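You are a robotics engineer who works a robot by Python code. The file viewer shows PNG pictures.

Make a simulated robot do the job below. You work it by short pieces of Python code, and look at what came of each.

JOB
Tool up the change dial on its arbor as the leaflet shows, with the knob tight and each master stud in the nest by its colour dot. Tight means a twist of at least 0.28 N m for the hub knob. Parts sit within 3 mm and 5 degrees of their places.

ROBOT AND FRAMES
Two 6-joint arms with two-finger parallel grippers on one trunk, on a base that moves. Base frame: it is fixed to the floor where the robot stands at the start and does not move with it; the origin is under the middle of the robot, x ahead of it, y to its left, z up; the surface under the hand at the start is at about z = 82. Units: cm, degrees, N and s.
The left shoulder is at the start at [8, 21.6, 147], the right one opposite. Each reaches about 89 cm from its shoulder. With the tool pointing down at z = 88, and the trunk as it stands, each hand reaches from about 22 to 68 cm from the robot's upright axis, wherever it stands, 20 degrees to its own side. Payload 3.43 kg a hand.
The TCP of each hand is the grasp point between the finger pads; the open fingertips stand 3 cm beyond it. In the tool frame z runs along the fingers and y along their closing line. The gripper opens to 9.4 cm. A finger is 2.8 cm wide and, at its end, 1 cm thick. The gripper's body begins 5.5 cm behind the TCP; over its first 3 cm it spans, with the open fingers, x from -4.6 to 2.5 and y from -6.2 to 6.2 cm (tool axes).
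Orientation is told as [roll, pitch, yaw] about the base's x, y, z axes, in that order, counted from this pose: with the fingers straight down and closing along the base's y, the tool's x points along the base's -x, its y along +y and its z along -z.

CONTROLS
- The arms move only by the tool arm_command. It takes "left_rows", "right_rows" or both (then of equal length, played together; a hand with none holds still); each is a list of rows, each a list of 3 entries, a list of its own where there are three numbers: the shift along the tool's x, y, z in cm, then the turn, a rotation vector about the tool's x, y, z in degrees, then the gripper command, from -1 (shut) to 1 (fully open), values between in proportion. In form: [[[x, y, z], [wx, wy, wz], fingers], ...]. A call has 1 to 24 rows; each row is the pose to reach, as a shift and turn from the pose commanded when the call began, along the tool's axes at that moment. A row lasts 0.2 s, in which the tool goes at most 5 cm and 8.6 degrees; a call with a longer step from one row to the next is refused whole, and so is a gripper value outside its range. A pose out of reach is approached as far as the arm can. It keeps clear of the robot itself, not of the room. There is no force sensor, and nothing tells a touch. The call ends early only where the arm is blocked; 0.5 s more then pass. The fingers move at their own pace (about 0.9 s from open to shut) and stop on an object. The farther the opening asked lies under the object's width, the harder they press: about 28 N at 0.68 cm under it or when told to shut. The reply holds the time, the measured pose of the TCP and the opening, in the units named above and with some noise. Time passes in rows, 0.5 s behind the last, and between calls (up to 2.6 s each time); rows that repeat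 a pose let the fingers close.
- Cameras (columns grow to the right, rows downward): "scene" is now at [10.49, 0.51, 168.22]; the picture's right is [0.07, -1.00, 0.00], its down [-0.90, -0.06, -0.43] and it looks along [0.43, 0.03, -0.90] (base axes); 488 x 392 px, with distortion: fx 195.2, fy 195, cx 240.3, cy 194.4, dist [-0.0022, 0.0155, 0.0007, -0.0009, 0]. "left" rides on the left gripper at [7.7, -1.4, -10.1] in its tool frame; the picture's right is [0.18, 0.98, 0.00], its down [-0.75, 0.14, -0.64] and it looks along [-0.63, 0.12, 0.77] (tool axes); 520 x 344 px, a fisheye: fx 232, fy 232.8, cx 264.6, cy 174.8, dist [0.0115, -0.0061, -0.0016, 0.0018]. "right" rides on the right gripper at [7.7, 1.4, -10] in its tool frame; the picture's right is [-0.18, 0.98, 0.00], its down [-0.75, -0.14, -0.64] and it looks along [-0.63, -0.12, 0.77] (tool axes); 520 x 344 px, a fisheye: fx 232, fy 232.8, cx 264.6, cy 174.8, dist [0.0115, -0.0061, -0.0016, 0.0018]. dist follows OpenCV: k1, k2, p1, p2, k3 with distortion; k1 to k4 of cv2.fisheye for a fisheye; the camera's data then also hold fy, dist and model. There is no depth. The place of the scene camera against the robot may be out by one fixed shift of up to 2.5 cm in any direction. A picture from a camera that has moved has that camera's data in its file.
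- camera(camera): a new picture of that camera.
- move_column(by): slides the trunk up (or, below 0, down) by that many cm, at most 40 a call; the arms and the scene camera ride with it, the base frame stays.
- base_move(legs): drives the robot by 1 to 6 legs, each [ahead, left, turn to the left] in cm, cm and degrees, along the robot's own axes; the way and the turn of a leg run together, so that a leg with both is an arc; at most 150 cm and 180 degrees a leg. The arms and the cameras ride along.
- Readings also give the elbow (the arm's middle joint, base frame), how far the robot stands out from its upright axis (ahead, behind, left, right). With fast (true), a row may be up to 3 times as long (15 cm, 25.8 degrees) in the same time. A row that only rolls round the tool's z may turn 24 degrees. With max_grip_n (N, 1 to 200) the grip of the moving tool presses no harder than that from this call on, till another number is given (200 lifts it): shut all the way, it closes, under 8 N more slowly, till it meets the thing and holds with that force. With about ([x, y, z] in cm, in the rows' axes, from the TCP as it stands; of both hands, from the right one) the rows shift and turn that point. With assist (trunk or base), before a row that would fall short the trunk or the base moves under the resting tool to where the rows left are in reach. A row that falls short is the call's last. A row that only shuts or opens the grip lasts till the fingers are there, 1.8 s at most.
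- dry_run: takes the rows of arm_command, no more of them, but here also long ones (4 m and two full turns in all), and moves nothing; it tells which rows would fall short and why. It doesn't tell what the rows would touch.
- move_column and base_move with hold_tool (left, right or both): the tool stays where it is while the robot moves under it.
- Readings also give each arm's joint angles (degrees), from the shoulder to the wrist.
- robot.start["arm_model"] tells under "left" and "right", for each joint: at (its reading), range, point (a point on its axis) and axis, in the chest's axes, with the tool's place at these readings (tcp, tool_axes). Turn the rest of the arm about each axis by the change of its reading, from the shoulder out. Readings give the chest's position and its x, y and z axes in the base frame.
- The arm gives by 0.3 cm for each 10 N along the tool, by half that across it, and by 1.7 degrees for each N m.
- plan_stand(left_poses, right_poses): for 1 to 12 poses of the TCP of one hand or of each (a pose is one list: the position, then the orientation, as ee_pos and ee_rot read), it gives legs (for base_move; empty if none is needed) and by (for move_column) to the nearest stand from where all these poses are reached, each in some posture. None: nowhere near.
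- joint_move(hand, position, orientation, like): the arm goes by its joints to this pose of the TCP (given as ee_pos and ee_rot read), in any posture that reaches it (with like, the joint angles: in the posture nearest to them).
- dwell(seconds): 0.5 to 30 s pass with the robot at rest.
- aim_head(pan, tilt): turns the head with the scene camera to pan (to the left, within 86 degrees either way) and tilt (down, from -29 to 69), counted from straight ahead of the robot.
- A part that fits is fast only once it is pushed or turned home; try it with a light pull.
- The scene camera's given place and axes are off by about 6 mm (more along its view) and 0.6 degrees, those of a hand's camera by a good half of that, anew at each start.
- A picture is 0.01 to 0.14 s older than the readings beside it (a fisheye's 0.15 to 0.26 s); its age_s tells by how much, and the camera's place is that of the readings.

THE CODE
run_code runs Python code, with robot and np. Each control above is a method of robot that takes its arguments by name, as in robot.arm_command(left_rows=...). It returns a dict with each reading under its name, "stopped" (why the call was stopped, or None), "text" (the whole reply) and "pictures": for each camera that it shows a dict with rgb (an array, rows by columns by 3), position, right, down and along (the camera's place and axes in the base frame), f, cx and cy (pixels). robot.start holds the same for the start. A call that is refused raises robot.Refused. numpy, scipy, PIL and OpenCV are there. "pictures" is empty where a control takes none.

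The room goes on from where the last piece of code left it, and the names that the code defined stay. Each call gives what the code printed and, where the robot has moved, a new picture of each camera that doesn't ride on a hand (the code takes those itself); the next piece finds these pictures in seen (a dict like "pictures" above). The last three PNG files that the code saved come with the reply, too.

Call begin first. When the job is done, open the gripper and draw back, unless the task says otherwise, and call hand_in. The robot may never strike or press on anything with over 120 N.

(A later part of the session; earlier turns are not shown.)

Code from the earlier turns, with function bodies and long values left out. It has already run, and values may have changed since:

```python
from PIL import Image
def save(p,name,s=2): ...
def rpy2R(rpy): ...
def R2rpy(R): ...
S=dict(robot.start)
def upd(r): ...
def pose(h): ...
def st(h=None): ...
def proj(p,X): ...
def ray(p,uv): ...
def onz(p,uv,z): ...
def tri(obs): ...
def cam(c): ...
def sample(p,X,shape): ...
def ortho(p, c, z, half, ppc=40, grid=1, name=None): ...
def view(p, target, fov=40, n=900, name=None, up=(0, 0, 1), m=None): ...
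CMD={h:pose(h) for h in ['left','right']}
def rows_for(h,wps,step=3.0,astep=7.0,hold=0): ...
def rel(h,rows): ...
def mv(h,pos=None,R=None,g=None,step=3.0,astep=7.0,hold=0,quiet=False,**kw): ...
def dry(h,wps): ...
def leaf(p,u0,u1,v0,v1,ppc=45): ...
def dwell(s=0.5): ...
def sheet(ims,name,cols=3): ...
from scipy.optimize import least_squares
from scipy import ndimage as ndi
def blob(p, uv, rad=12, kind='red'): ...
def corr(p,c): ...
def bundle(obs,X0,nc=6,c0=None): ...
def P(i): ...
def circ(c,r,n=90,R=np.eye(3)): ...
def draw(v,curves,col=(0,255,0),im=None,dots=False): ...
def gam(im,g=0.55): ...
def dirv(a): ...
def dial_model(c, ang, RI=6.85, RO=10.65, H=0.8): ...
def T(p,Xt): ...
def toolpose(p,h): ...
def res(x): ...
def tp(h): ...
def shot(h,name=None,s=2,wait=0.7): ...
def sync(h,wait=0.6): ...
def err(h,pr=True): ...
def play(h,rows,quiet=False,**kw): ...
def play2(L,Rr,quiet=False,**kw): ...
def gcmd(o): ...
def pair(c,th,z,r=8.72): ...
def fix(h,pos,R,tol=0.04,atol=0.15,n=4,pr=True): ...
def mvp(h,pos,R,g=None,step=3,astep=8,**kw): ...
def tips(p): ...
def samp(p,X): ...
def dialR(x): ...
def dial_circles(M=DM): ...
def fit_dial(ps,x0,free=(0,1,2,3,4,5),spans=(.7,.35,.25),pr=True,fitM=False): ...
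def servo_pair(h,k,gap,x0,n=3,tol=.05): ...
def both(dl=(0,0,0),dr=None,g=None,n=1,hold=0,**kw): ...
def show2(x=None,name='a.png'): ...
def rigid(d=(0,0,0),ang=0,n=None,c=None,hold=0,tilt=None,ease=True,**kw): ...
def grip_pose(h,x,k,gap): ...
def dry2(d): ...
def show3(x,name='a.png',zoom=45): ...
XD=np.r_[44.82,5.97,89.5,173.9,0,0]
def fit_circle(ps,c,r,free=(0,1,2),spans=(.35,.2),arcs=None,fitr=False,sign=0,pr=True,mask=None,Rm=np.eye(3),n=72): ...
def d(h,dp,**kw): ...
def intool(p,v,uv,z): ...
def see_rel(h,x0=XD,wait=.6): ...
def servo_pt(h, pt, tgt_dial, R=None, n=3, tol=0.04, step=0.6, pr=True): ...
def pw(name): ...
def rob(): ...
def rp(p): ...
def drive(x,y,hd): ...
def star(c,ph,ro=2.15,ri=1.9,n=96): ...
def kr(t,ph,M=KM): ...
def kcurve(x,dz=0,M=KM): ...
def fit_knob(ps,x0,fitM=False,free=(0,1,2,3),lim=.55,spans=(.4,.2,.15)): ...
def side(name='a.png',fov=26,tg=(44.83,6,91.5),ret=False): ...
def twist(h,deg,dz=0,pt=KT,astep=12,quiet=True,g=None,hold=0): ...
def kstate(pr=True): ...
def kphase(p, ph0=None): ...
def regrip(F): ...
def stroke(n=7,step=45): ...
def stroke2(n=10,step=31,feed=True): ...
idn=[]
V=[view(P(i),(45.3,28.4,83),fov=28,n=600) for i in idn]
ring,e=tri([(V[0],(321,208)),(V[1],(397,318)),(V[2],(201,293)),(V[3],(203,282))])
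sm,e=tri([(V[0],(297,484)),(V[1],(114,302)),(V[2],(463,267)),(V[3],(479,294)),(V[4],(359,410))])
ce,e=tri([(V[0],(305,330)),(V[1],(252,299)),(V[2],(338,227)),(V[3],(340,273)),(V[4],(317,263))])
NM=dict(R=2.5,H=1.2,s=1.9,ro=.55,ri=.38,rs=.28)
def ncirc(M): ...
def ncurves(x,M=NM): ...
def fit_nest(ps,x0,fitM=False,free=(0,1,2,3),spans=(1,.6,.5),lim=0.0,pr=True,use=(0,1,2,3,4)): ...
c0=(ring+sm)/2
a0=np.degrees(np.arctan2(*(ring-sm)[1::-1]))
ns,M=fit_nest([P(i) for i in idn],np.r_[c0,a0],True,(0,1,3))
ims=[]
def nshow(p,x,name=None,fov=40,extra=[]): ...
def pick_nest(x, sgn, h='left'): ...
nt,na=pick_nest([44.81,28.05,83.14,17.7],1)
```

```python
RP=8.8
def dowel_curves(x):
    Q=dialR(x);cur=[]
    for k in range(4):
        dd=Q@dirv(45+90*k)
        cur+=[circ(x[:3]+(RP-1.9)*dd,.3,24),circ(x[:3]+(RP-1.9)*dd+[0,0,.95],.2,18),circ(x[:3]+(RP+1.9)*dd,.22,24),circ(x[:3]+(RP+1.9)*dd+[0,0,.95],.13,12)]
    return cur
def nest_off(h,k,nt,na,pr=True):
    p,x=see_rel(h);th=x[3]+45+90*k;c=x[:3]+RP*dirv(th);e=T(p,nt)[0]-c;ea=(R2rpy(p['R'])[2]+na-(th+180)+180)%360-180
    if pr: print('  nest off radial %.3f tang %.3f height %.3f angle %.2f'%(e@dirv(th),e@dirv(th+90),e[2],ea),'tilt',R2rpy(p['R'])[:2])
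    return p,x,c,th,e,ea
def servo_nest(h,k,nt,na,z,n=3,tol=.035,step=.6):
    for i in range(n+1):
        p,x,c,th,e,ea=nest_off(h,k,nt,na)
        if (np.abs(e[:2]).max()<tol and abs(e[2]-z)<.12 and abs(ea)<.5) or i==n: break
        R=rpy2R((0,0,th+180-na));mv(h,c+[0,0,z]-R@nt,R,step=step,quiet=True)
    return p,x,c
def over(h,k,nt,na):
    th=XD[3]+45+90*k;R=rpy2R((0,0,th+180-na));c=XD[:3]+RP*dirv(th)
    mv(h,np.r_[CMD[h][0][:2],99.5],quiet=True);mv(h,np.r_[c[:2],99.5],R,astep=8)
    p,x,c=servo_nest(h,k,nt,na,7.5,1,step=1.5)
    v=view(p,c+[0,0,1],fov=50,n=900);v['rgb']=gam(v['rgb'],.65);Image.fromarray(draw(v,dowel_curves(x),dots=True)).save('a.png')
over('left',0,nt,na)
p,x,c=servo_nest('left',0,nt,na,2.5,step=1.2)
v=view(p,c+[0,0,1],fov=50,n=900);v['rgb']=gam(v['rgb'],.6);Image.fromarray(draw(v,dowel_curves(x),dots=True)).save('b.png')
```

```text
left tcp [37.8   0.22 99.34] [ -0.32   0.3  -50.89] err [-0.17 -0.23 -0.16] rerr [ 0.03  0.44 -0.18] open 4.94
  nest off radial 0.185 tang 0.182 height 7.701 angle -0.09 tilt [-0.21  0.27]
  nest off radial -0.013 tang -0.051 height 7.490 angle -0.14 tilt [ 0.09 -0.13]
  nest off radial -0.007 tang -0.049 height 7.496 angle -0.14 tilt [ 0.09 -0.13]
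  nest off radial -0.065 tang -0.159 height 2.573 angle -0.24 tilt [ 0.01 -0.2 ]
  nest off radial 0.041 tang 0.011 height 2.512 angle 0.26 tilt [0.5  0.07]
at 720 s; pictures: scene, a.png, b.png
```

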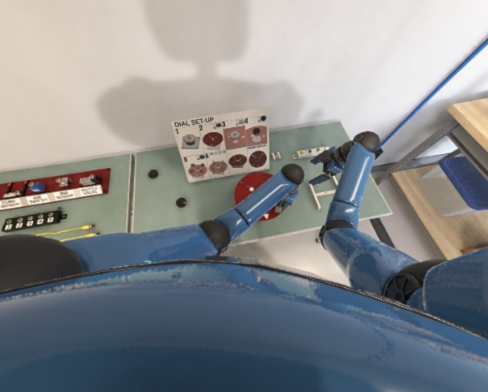

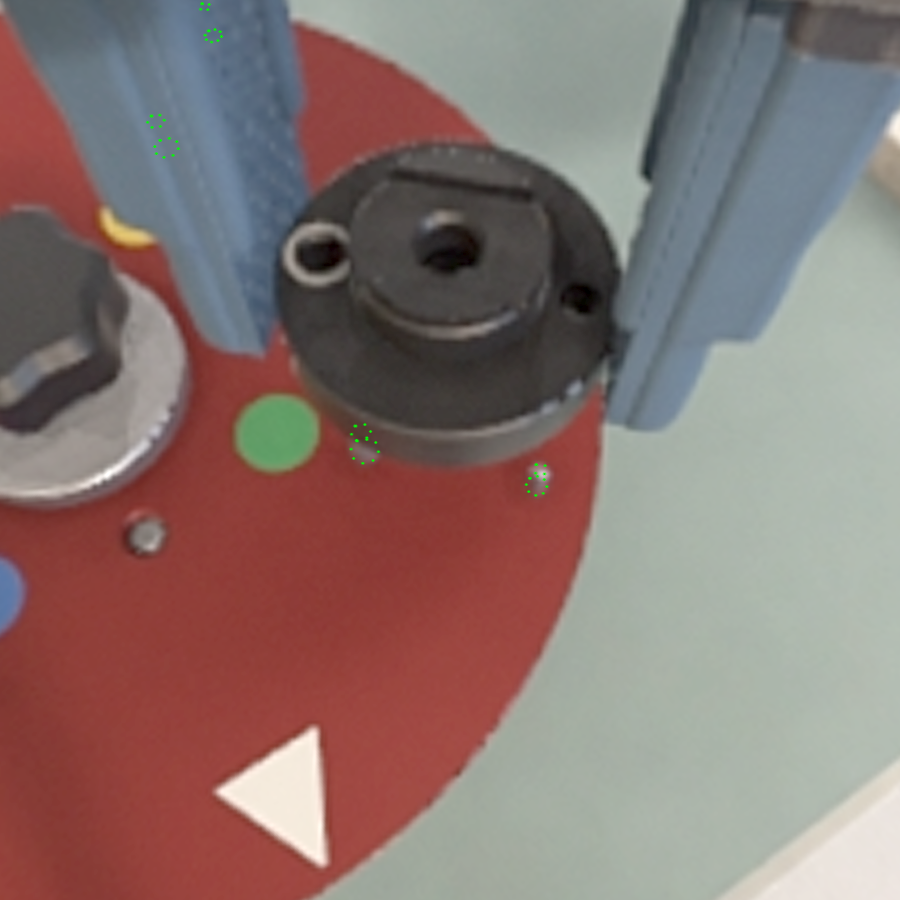

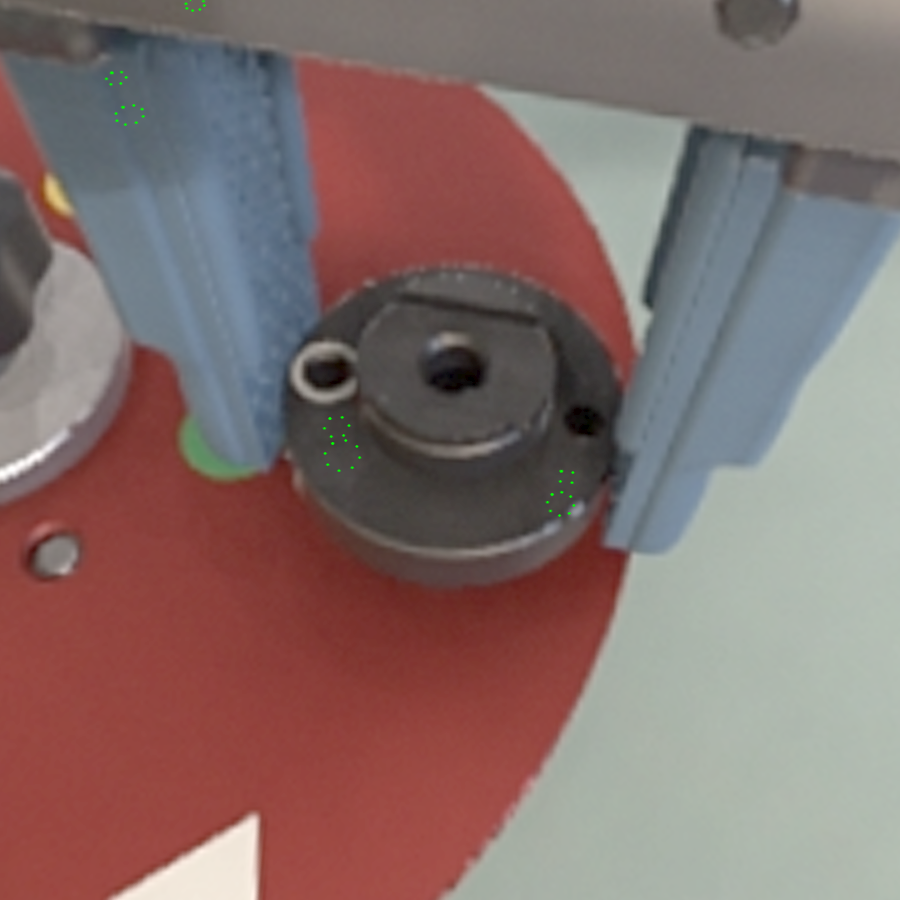

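```python
def lower_nest(h,k,nt,na,zmin=1.2,maxpre=.45,step=.3):
    p,x,c,th,e,ea=nest_off(h,k,nt,na,False);zc=e[2]
    for i in range(12):
        d(h,(0,0,-step),quiet=True);zc-=step
        p,x,c,th,e,ea=nest_off(h,k,nt,na);print('     preload %.2f'%(e[2]-zc))
        if e[2]-zc>maxpre: break
    v=view(p,c+[0,0,1],fov=45,n=800);v['rgb']=gam(v['rgb'],.55);Image.fromarray(draw(v,ncurves(np.r_[c+[0,0,NM['H']],th+180,0,0]),dots=True)).save('a.png')
    return e[2],e[2]-zc
z,pre=lower_nest('left',0,nt,na,maxpre=.3)
```

```text
nest off radial 0.024 tang 0.055 height 2.202 angle 0.31 tilt [0.5  0.15]
     preload -0.01
  nest off radial 0.024 tang 0.078 height 1.928 angle 0.30 tilt [0.41 0.11]
     preload 0.01
  nest off radial -0.017 tang 0.027 height 1.728 angle 0.23 tilt [0.42 0.03]
     preload 0.11
  nest off radial -0.005 tang 0.034 height 1.693 angle -0.00 tilt [0.4  0.06]
     preload 0.38
at 725 s; pictures: scene, a.png
```

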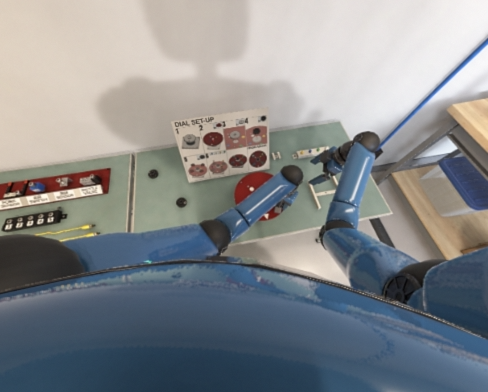

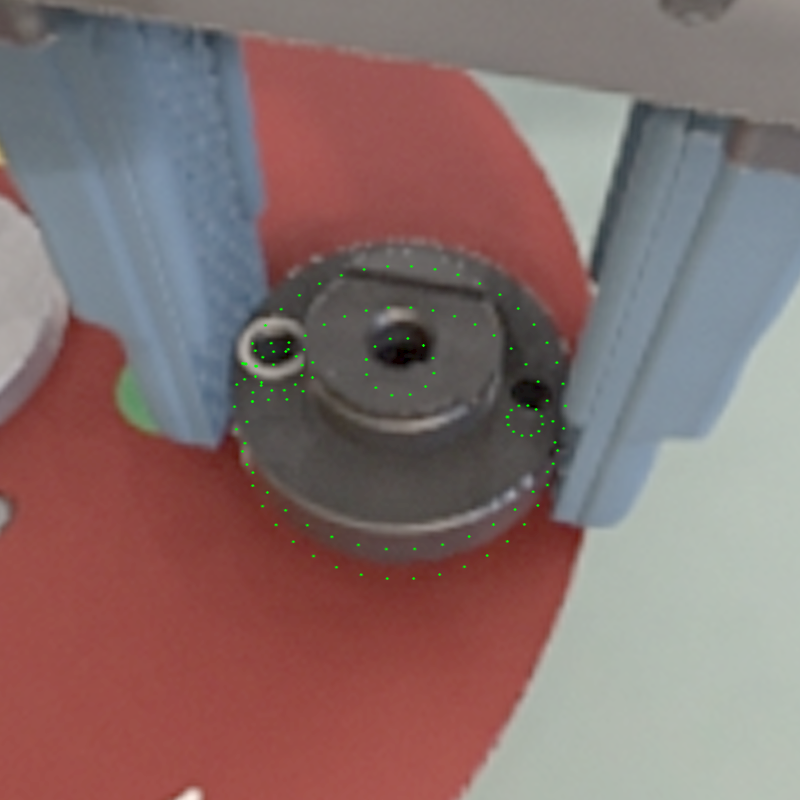

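```python
zc=z-pre
for i in range(3):
    d('left',(0,0,-.15),quiet=True);zc-=.15
    p,x,c,th,e,ea=nest_off('left',0,nt,na);print('     preload %.2f'%(e[2]-zc))
    xx=fit_nest([p],np.r_[T(p,nt)[0],th+180],lim=.4,use=(2,3,4,0),pr=False)[0][0];print('     nest in tool',p['R'].T@(xx[:3]-p['tcp']))
v=view(p,c+[0,0,1],fov=45,n=800);v['rgb']=gam(v['rgb'],.55);Image.fromarray(draw(v,ncurves(np.r_[c+[0,0,NM['H']],th+180,0,0]),dots=True)).save('a.png')
```

```text
nest off radial -0.001 tang 0.033 height 1.684 angle -0.11 tilt [0.41 0.09]
     preload 0.52
     nest in tool [0.06 0.02 1.92]
  nest off radial -0.000 tang 0.046 height 1.018 angle -0.16 tilt [0.44 0.2 ]
     preload 0.00
     nest in tool [0.05 0.04 1.92]
  nest off radial -0.002 tang 0.047 height 0.991 angle -0.10 tilt [0.38 0.13]
     preload 0.13
     nest in tool [0.03 0.05 1.96]
at 728 s; pictures: scene, a.png
```

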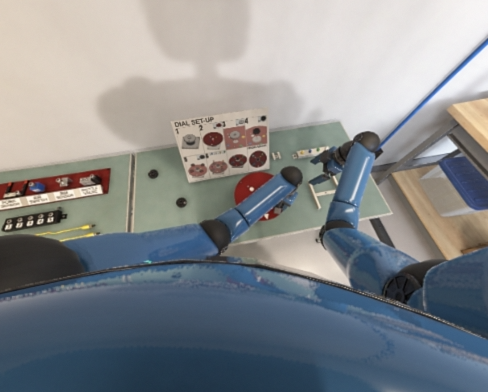

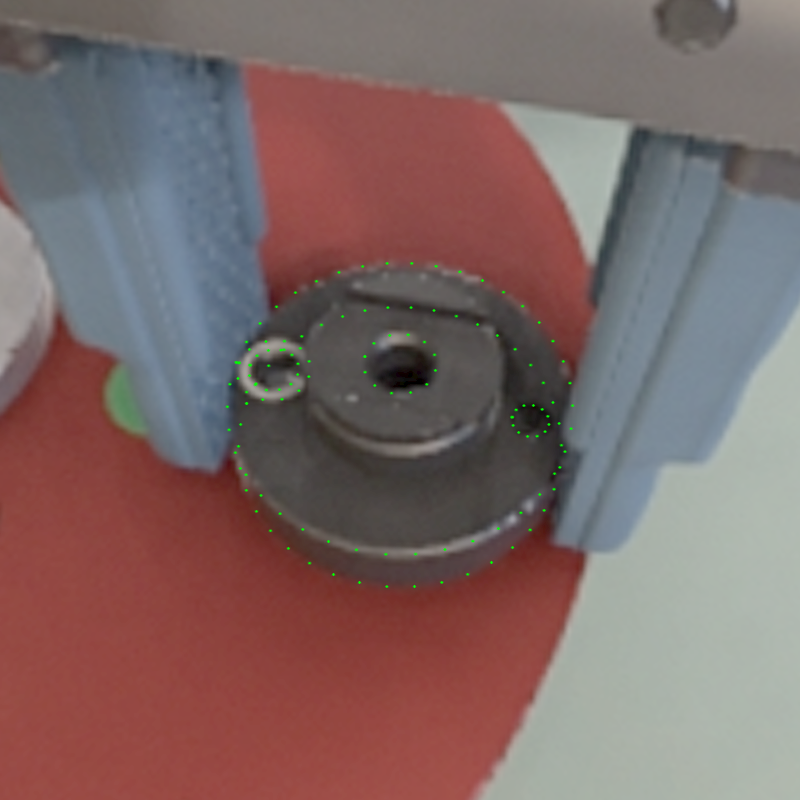

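```python
for dz in (-.45,.58,.3):
    d('left',(0,0,dz),quiet=True,step=.2);zc+=dz
    p,x,c,th,e,ea=nest_off('left',0,nt,na);print('     preload %.2f'%(e[2]-zc))
d('left',(0,0,-.3),quiet=True)
def release_check(h,k,name='a.png'):
    mv(h,g=gcmd(6.3),hold=3,quiet=True);d(h,(0,0,4),step=1,quiet=True)
    p,x=see_rel(h);th=x[3]+45+90*k;c=x[:3]+RP*dirv(th)
    xx=fit_nest([p],np.r_[c+[0,0,NM['H']],th+180],lim=.3,use=(2,3,4,0),free=(0,1,3))[0][0];print('seated off',xx[:3]-c,(xx[3]-th)%360-180)
    v=view(p,c+[0,0,1],fov=35,n=800);v['rgb']=gam(v['rgb'],.55);Image.fromarray(draw(v,ncurves(np.r_[c+[0,0,NM['H']],th+180,0,0]),dots=True)).save(name)
release_check('left',0)
```

```text
nest off radial -0.016 tang 0.045 height 0.938 angle -0.08 tilt [ 0.15 -0.01]
     preload 0.52
  nest off radial -0.019 tang 0.045 height 0.939 angle -0.06 tilt [0.16 0.01]
     preload -0.06
  nest off radial -0.016 tang 0.042 height 1.027 angle -0.07 tilt [0.12 0.07]
     preload -0.27
nest [[ 37.86   0.46  90.82 397.88]]  n [[0, 0, 16, 24, 19]] med 0.020
seated off [-0.02  0.02  1.14] -0.9426928708002436
at 736 s; pictures: scene, a.png
```

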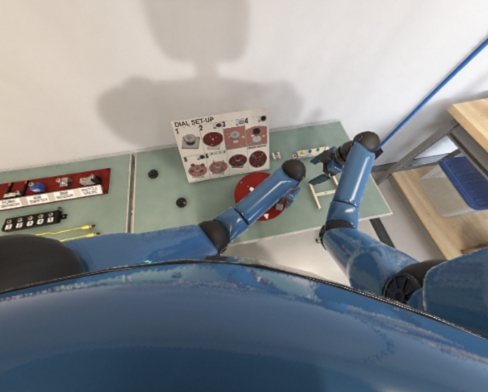

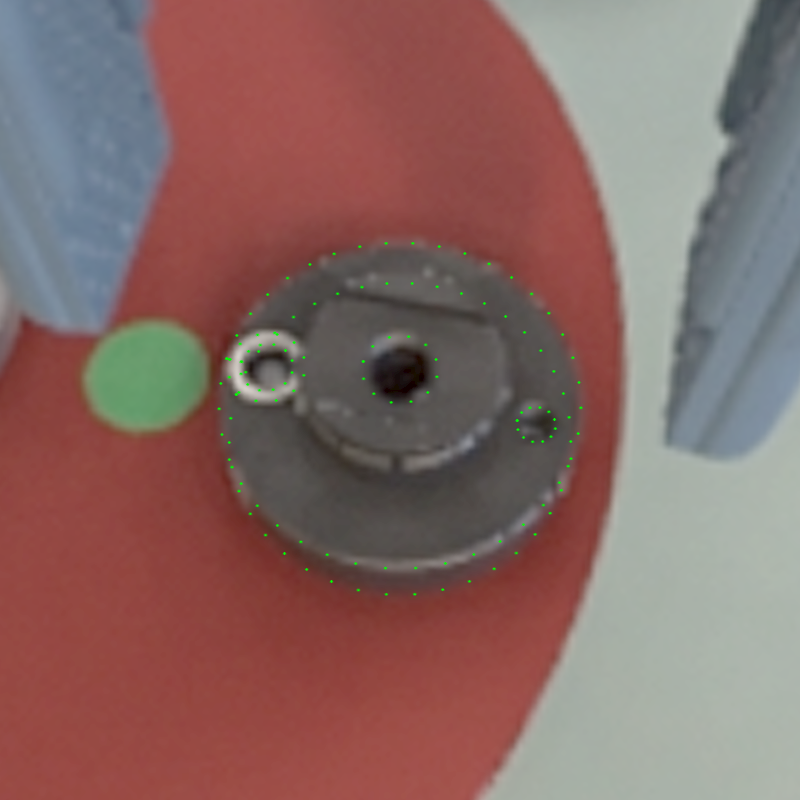

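```python
def find_nest(p,c):
    c=np.array([c[0],c[1],83.14]);n=120;a=(np.arange(n)+.5)/n*8-4
    Xp=np.stack(np.broadcast_arrays(c[0]+a[:,None],c[1]+a[None,:],np.full((n,n),c[2])),-1);col,_=samp(p,Xp);g=col[...,1]
    m=ndi.binary_fill_holes(ndi.binary_closing(g<.6*np.percentile(g,80),iterations=6));lab,k=ndi.label(m);m=lab==lab[n//2,n//2];cc=Xp[m].mean(0)
    ts=np.arange(0,360,3.);sc=[samp(p,circ(cc+1.91*dirv(t),.45,16))[0][:,0].mean()-samp(p,circ(cc+1.91*dirv(t),.12,8))[0][:,0].mean() for t in ts]
    return fit_nest([p],np.r_[cc,ts[np.argmax(sc)]],free=(0,1,3),spans=(1.5,1,.6,.5))[0][0]
N2=find_nest(P(28),(55.2,42.2));N3=find_nest(P(29),(41,54));N4=find_nest(P(141),(75,53.3))
sheet([nshow(P(i),x,fov=25) for i,x in ((28,N2),(29,N3),(141,N4))],'b.png',3)
```

```text
nest [[ 54.96  42.06  83.14 244.66]]  n [[45, 32, 17, 24, 24]] med 0.014
nest [[ 41.26  54.49  83.14 276.09]]  n [[45, 36, 17, 24, 24]] med 0.015
nest [[75.16 53.34 83.14 67.01]]  n [[32, 36, 8, 21, 6]] med 0.029
at 736 s; pictures: none, as the robot has not moved
```

```python
sheet([nshow(P(i),x,fov=25) for i,x in ((28,N2),(29,N3),(141,N4))],'c.png',3)
d('left',(0,0,3),quiet=True);mv('left',(46,28,99),(0,0,-25),astep=8);mv('left',(54,42,94),(0,0,-25),astep=8)
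nt,na=pick_nest(N2,-1)
Image.open('a.png').save('b.png')
assert abs(S['left_opening']-4.94)<.1 and abs(na+90)<4
mv('left',(52,40,99.5),quiet=True)
over('left',2,nt,na)
p,x,c=servo_nest('left',2,nt,na,2.45,step=1.2)
```

```text
left tcp [46.17 27.86 99.1 ] [ -0.06   0.23 -25.02] err [ 0.17 -0.14  0.1 ] rerr [ 0.04  0.23 -0.02] open 6.33
left tcp [54.19 42.07 94.06] [  0.01   0.2  -25.07] err [0.19 0.07 0.06] rerr [ 0.1   0.18 -0.07] open 6.33
nest [[ 54.96  41.92  83.14 244.73]]  n [[37, 37, 17, 24, 24]] med 0.026
   in tool [ 0.02 -0.14  5.48] free z [-0.05 -0.14  5.64]
nest [[ 54.86  41.91  83.14 244.79]]  n [[36, 36, 17, 24, 24]] med 0.023
   in tool [0.18 0.07 4.25] free z [0.13 0.07 4.38]
nest [[ 54.93  42.06  83.08 245.79]]  n [[35, 36, 17, 24, 24]] med 0.013
   in tool [-0.11  0.07  3.16]
nest [[ 55.09  42.14  85.88 245.58]]  n [[31, 33, 17, 24, 22]] med 0.013
held [-0.01  0.02  2.04] -88.97986253526523 open 4.97
left tcp [51.81 11.33 99.22] [ -0.11   0.16 -52.16] err [ 0.14 -0.16 -0.28] rerr [ 0.06  0.19 -0.04] open 4.97
  nest off radial 0.123 tang -0.067 height 7.796 angle -0.01 tilt [-0.14  0.11]
  nest off radial -0.016 tang -0.048 height 7.526 angle 0.00 tilt [ 0.14 -0.25]
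  nest off radial -0.015 tang -0.055 height 7.541 angle 0.01 tilt [ 0.14 -0.25]
  nest off radial 0.004 tang 0.155 height 2.603 angle -0.03 tilt [-0.1   0.29]
  nest off radial 0.014 tang 0.047 height 2.385 angle -0.04 tilt [ 0.15 -0.06]
  nest off radial 0.025 tang 0.004 height 2.460 angle -0.06 tilt [ 0.06 -0.09]
at 762 s; pictures: scene, b.png, a.png
```

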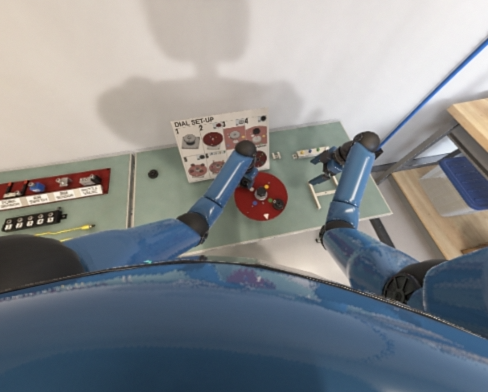

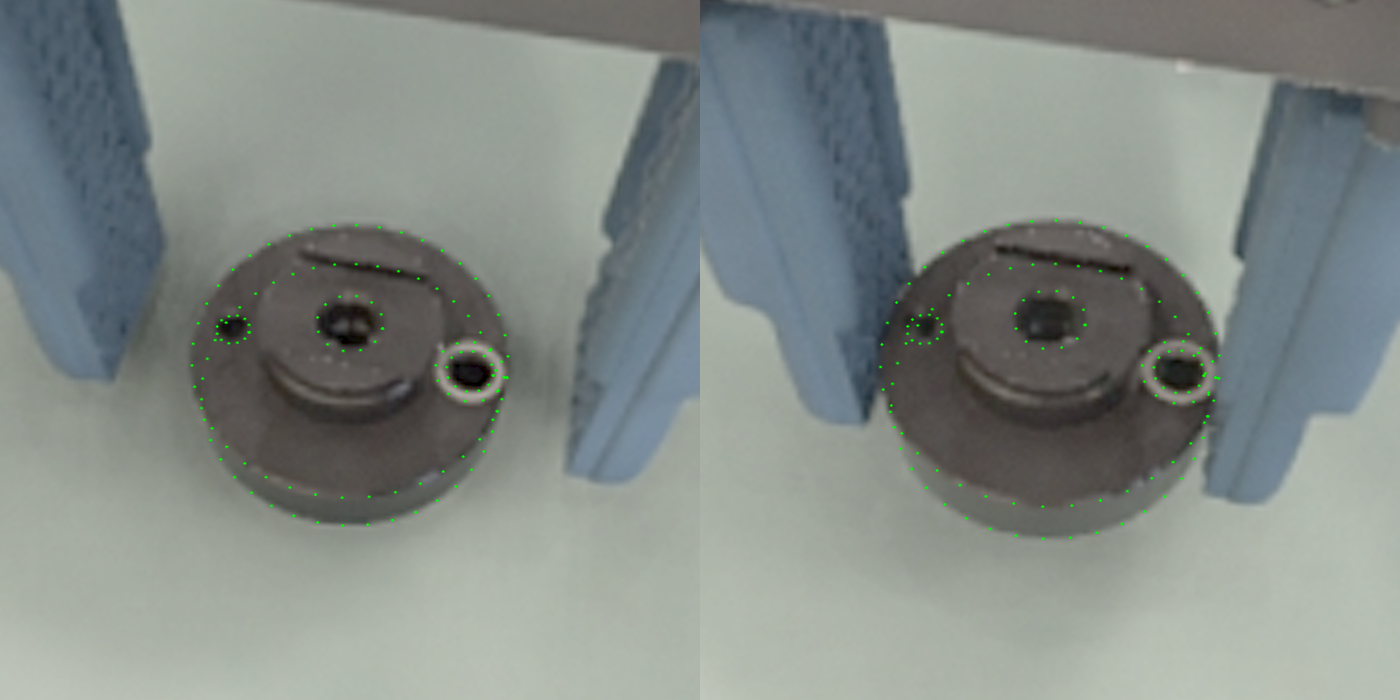

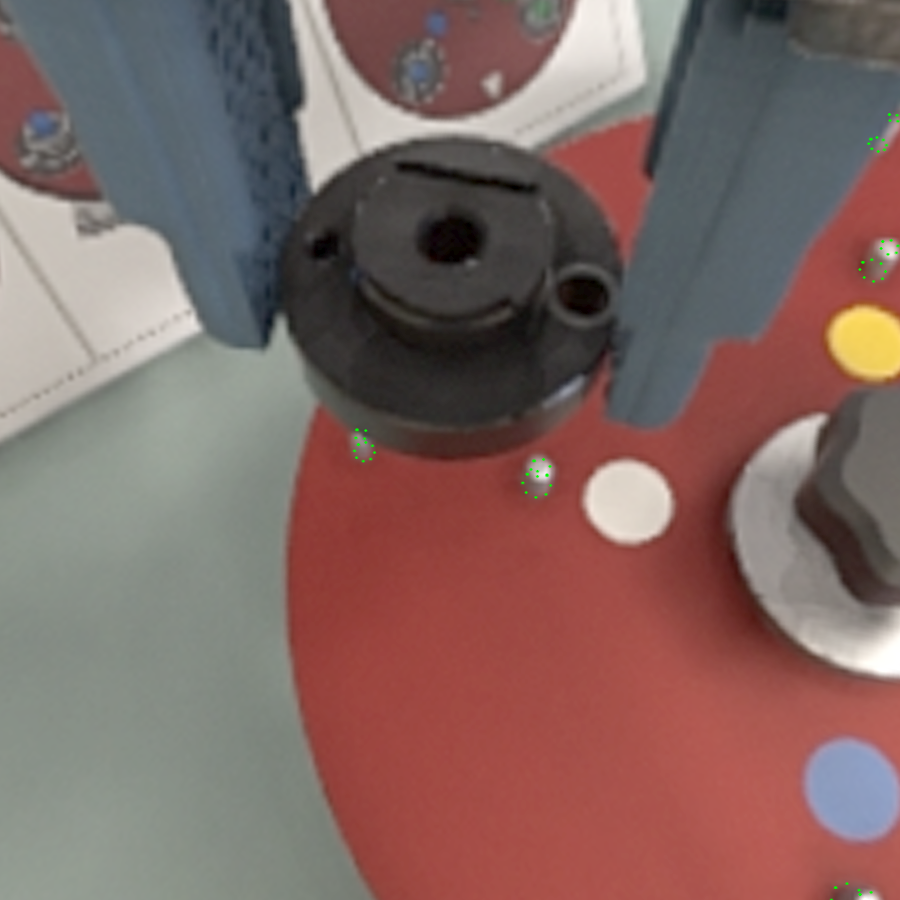

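```python
def seat_nest(h,k,nt,na,maxpre=.85):
    p,x,c,th,e,ea=nest_off(h,k,nt,na,False);zc=e[2];ok=False
    for i in range(14):
        pre=e[2]-zc;step=.3 if pre<.15 and e[2]>1.3 else .17
        d(h,(0,0,-step),quiet=True);zc-=step
        p,x,c,th,e,ea=nest_off(h,k,nt,na);pre=e[2]-zc;print('     preload %.2f'%pre)
        if e[2]<1.25 and pre>.45: ok=True;break
        if pre>maxpre or (e[2]>1.9 and pre>.35): break
    v=view(p,c+[0,0,1],fov=45,n=800);v['rgb']=gam(v['rgb'],.55);Image.fromarray(draw(v,ncurves(np.r_[c+[0,0,NM['H']],th+180,0,0]),dots=True)).save('b.png')
    return ok,e[2]-zc
ok,pre=seat_nest('left',2,nt,na);print(ok,pre)
if ok:
    d('left',(0,0,pre+.3),quiet=True,step=.2);nest_off('left',2,nt,na);d('left',(0,0,-.6),quiet=True,step=.2);nest_off('left',2,nt,na);d('left',(0,0,.25),quiet=True)
    release_check('left',2)
```

```text
nest off radial -0.093 tang -0.011 height 2.128 angle -0.04 tilt [ 0.07 -0.1 ]
     preload -0.03
  nest off radial -0.009 tang 0.004 height 1.893 angle -0.06 tilt [ 0.18 -0.05]
     preload 0.03
  nest off radial -0.002 tang 0.008 height 1.847 angle 0.19 tilt [ 0.23 -0.32]
     preload 0.29
  nest off radial 0.001 tang 0.005 height 1.839 angle 0.28 tilt [ 0.26 -0.32]
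     preload 0.45
  nest off radial 0.003 tang 0.006 height 1.832 angle 0.38 tilt [ 0.3  -0.37]
     preload 0.61
  nest off radial 0.012 tang -0.015 height 1.162 angle 0.47 tilt [ 0.14 -0.02]
     preload 0.11
  nest off radial 0.017 tang -0.015 height 1.155 angle 0.39 tilt [ 0.14 -0.02]
     preload 0.28
  nest off radial 0.016 tang -0.014 height 1.152 angle 0.38 tilt [ 0.13 -0.05]
     preload 0.44
  nest off radial 0.014 tang -0.005 height 1.133 angle 0.41 tilt [-0.02 -0.24]
     preload 0.59
True 0.5944836264328596
  nest off radial 0.014 tang -0.012 height 1.267 angle 0.38 tilt [ 0.09 -0.01]
  nest off radial 0.013 tang -0.011 height 1.159 angle 0.37 tilt [ 0.22 -0.04]
nest [[ 51.73  11.53  90.54 578.6 ]]  n [[0, 0, 17, 24, 24]] med 0.018
seated off [ 0.03 -0.02  1.14] -0.20166010384923538
at 780 s; pictures: scene, b.png, a.png
```

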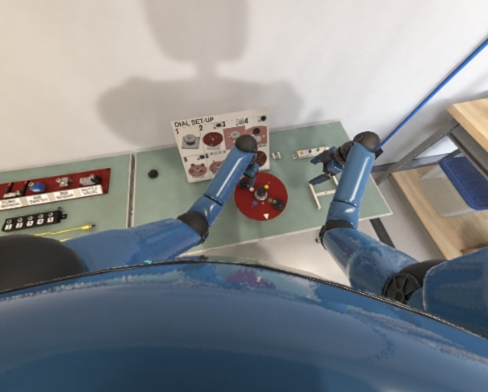

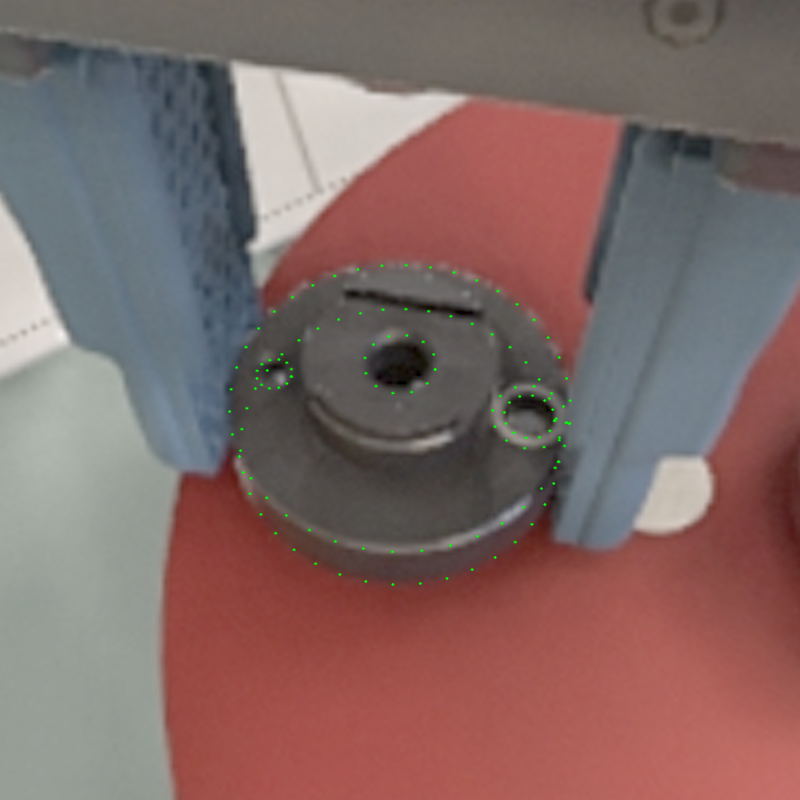

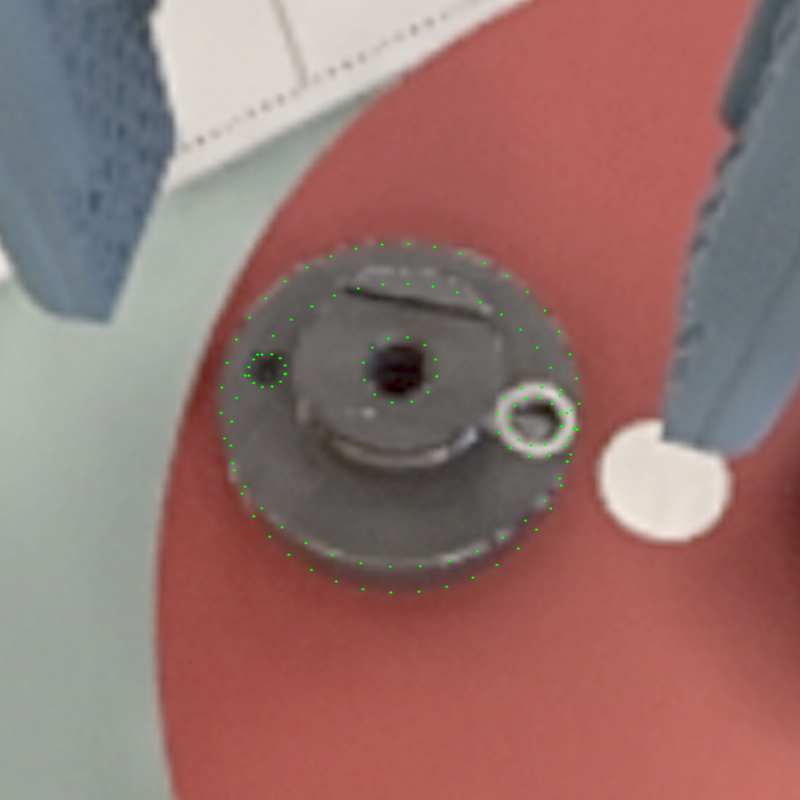

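```python
d('left',(0,0,3),quiet=True);mv('left',(48,30,99),(0,0,0),astep=8);mv('left',(48,46,93),(0,0,6),astep=8)
dry('left',[((41.3,54.5,91),(0,0,6)),((41.3,54.5,88.6),(0,0,6)),((41.3,54.5,85),(0,0,6))])
```

```text
left tcp [47.96 30.02 99.08] [-0.35  0.08  0.21] err [-0.04  0.02  0.08] rerr [-0.35  0.08  0.21] open 6.24
left tcp [47.94 45.95 92.9 ] [-0.16  0.25  5.85] err [-0.06 -0.05 -0.1 ] rerr [-0.19  0.23 -0.15] open 6.24
left hand would fall short: row 1, 2, 3 (row 1: the arm would meet the robot's body; short by 1.4 cm and 0.0 degrees; the last pose is in reach with the trunk moved by -15.0 cm; with assist the robot looks for a place from which the rows are in reach)
at 784 s; pictures: scene
```

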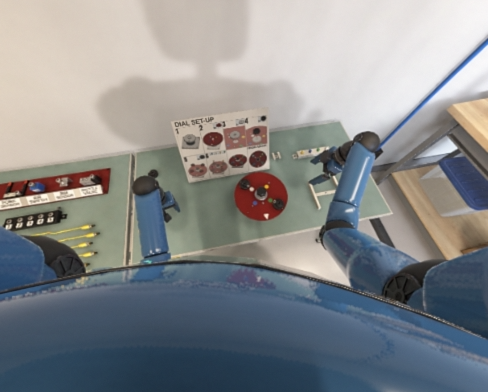

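```python
sync('right');mv('right',(42,-16,112),(0,-35,0),astep=8)
mv('left',(68,54,102),(0,0,-23),astep=8)
r=upd(robot.move_column(by=-10));sync('left');sync('right')
dry('left',[((75.16,53.34,88.6),(0,0,-23)),((75.16,53.34,85),(0,0,-23))])
nt,na=pick_nest(N4,1)
Image.open('a.png').save('b.png')
assert abs(S['left_opening']-4.94)<.1 and abs(na-90)<4
mv('left',(70,53,90),quiet=True)
r=upd(robot.move_column(by=10));sync('left');sync('right')
mv('left',(52,42,99.5),quiet=True)
dry('left',[((50.35,-.9,99.5),(0,0,39)),((50.35,-.9,92),(0,0,39))])
```

```text
right tcp [ 42.22 -16.06 112.06] [ -0.03 -34.84  -0.06] err [ 0.22 -0.06  0.06] rerr [-0.03  0.16 -0.08] open 9.39
left tcp [ 67.9   53.91 101.81] [ -0.38  -0.01 -22.79] err [-0.1  -0.09 -0.19] rerr [-0.35  0.14  0.21] open 6.24
every row is in reach
nest [[75.07 53.35 83.14 67.84]]  n [[28, 36, 6, 14, 12]] med 0.023
   in tool [-0.1   0.02  5.4 ] free z [-0.17  0.01  5.55]
nest [[75.02 53.41 83.14 66.2 ]]  n [[29, 37, 8, 16, 12]] med 0.026
   in tool [-0.02  0.01  4.22] free z [-0.09  0.01  4.34]
nest [[75.13 53.38 82.96 67.53]]  n [[31, 31, 11, 20, 2]] med 0.020
   in tool [-0.02 -0.07  3.05]
nest [[75.21 53.31 85.97 67.22]]  n [[30, 33, 12, 15, 4]] med 0.014
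held [-0.04  0.01  2.08] 90.96520281189356 open 4.96
every row is in reach
at 808 s; pictures: scene, a.png, b.png
```

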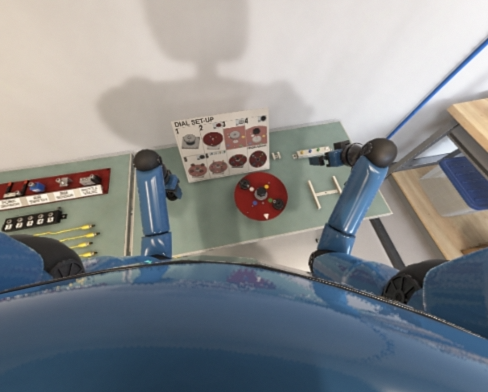

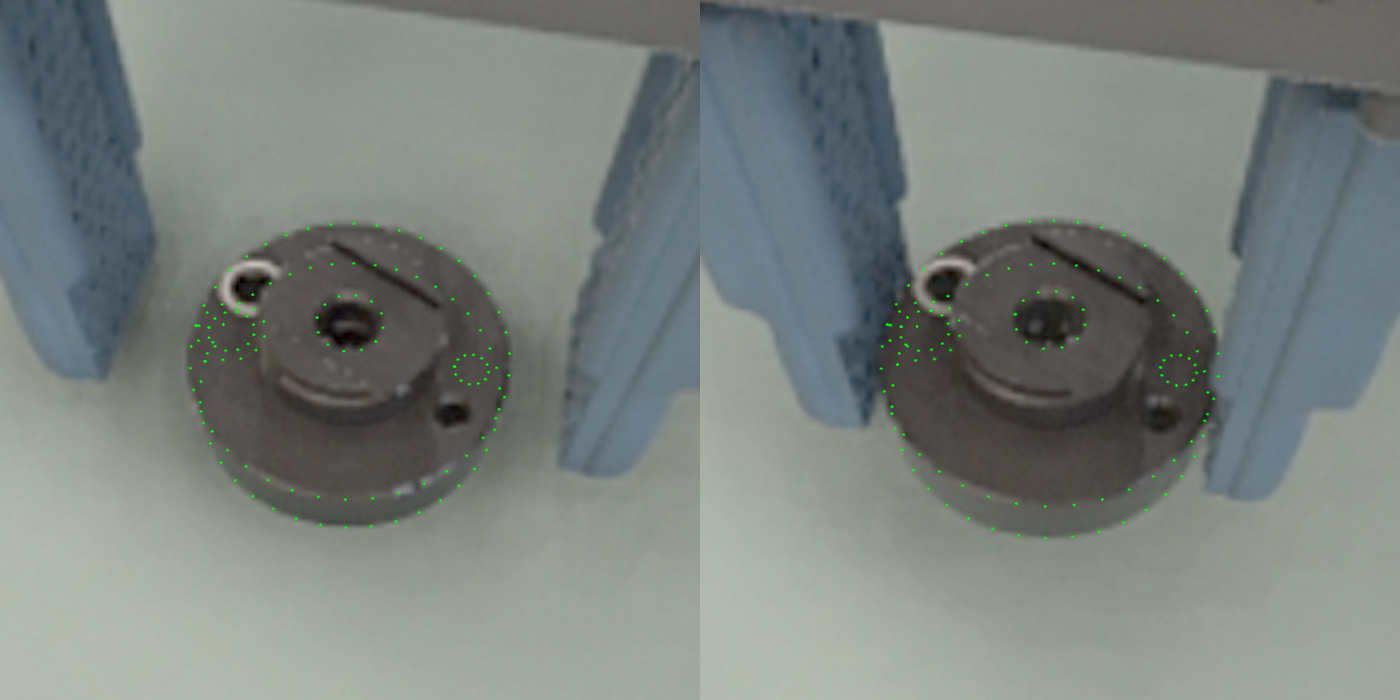

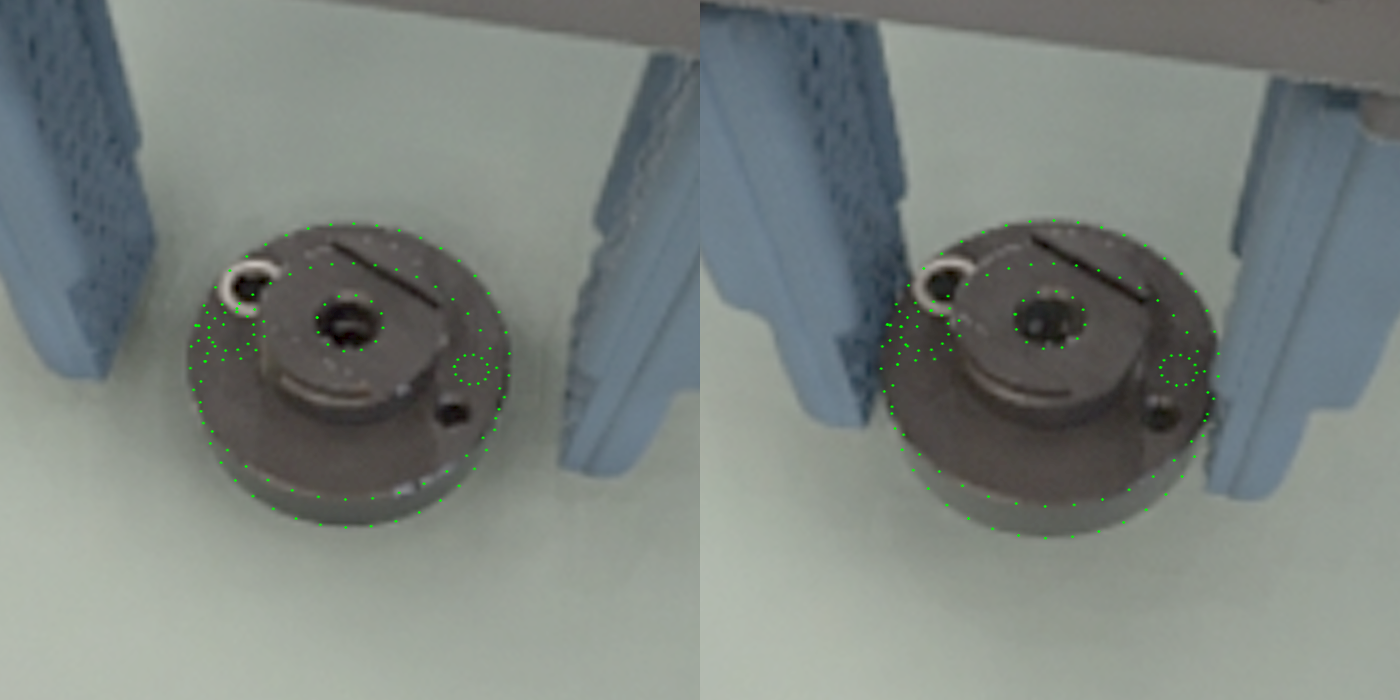

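```python
p=shot('left');y0=R2rpy(p['R'])[2]
x=fit_nest([p],np.r_[T(p,nt)[0],y0+67],lim=.4,spans=(1.3,1,.6,.5))[0][0];nt=p['R'].T@(x[:3]-p['tcp']);na=x[3]-y0;print(nt,na)
nshow(p,x,'b.png',30)
over('left',1,nt,na)
p,x,c=servo_nest('left',1,nt,na,2.45,step=1.2)
```

```text
nest [[52.04 42.05 97.61 40.8 ]]  n [[25, 33, 13, 19, 21]] med 0.011
[-0.04  0.01  2.07] 64.51030929879786
left tcp [50.4  -0.76 99.39] [ 0.13  0.1  64.13] err [ 0.06  0.12 -0.11] rerr [-0.03  0.16 -0.26] open 4.96
  nest off radial 0.010 tang 0.157 height 7.691 angle -0.14 tilt [0.13 0.09]
  nest off radial -0.020 tang 0.058 height 7.481 angle 0.36 tilt [ 0.18 -0.  ]
  nest off radial -0.026 tang 0.061 height 7.482 angle 0.35 tilt [ 0.18 -0.  ]
  nest off radial -0.041 tang 0.002 height 2.332 angle -0.12 tilt [-0.15 -0.13]
at 817 s; pictures: scene, b.png, a.png
```

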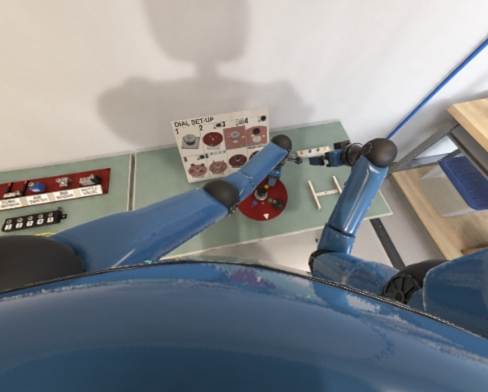

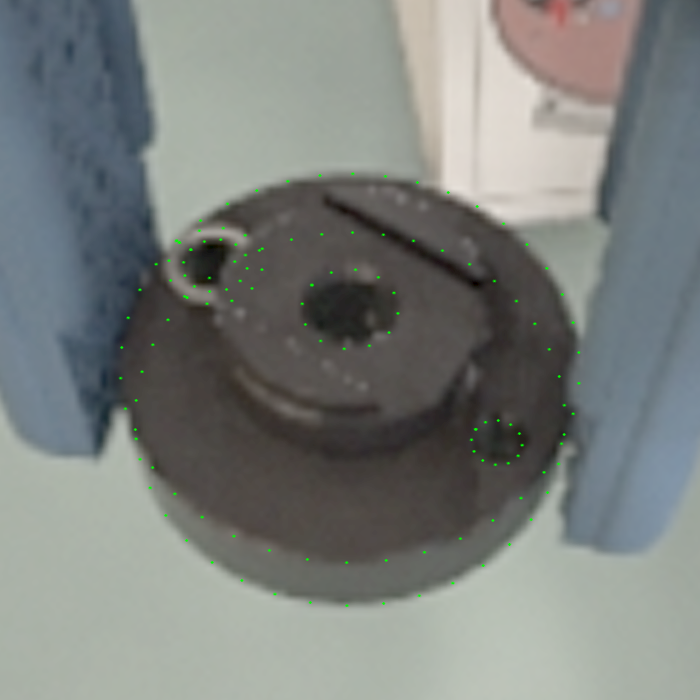

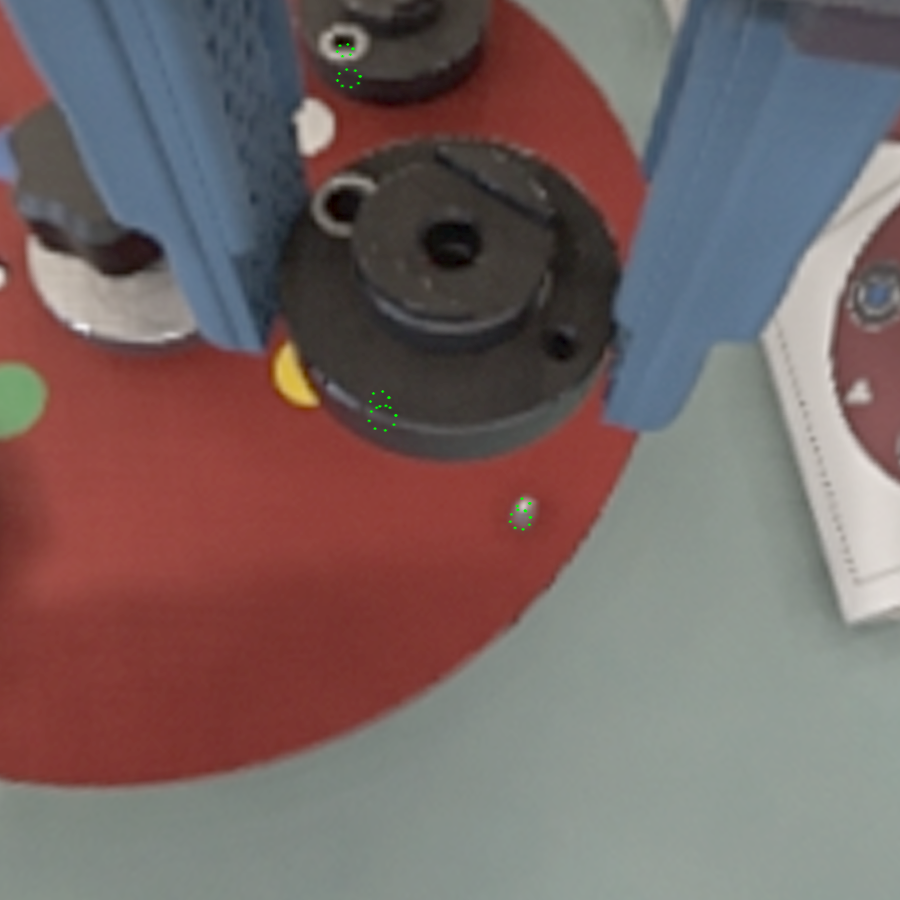

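```python
ok,pre=seat_nest('left',1,nt,na);print(ok,pre)
if ok:
    d('left',(0,0,pre+.3),quiet=True,step=.2);nest_off('left',1,nt,na);d('left',(0,0,-.6),quiet=True,step=.2);nest_off('left',1,nt,na);d('left',(0,0,.25),quiet=True)
    release_check('left',1)
```

```text
nest off radial -0.007 tang 0.003 height 2.106 angle -0.14 tilt [-0.17 -0.19]
     preload 0.07
  nest off radial -0.006 tang -0.016 height 1.727 angle -0.22 tilt [-0.13 -0.21]
     preload -0.01
  nest off radial -0.024 tang 0.074 height 1.632 angle -0.19 tilt [-0.17 -0.32]
     preload 0.20
  nest off radial -0.011 tang 0.071 height 1.624 angle -0.32 tilt [-0.11 -0.4 ]
     preload 0.36
  nest off radial -0.060 tang 0.096 height 1.122 angle -0.15 tilt [-0.22 -0.35]
     preload 0.03
  nest off radial -0.052 tang 0.106 height 1.083 angle -0.11 tilt [-0.16 -0.32]
     preload 0.16
  nest off radial -0.085 tang 0.134 height 0.959 angle 0.08 tilt [-0.2  -0.19]
     preload 0.21
  nest off radial -0.026 tang 0.080 height 0.974 angle -0.27 tilt [-0.3  -0.21]
     preload 0.39
  nest off radial -0.013 tang 0.064 height 0.965 angle -0.37 tilt [-0.26 -0.23]
     preload 0.55
True 0.5516519265223234
  nest off radial -0.043 tang 0.091 height 1.213 angle -0.21 tilt [-0.06 -0.13]
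  nest off radial -0.030 tang 0.093 height 0.959 angle -0.17 tilt [-0.2  -0.14]
nest [[ 50.3   -0.91  90.69 487.77]]  n [[0, 0, 13, 20, 22]] med 0.017
seated off [ 0.01 -0.01  1.14] -0.9562522349155529
at 834 s; pictures: scene, b.png, a.png
```

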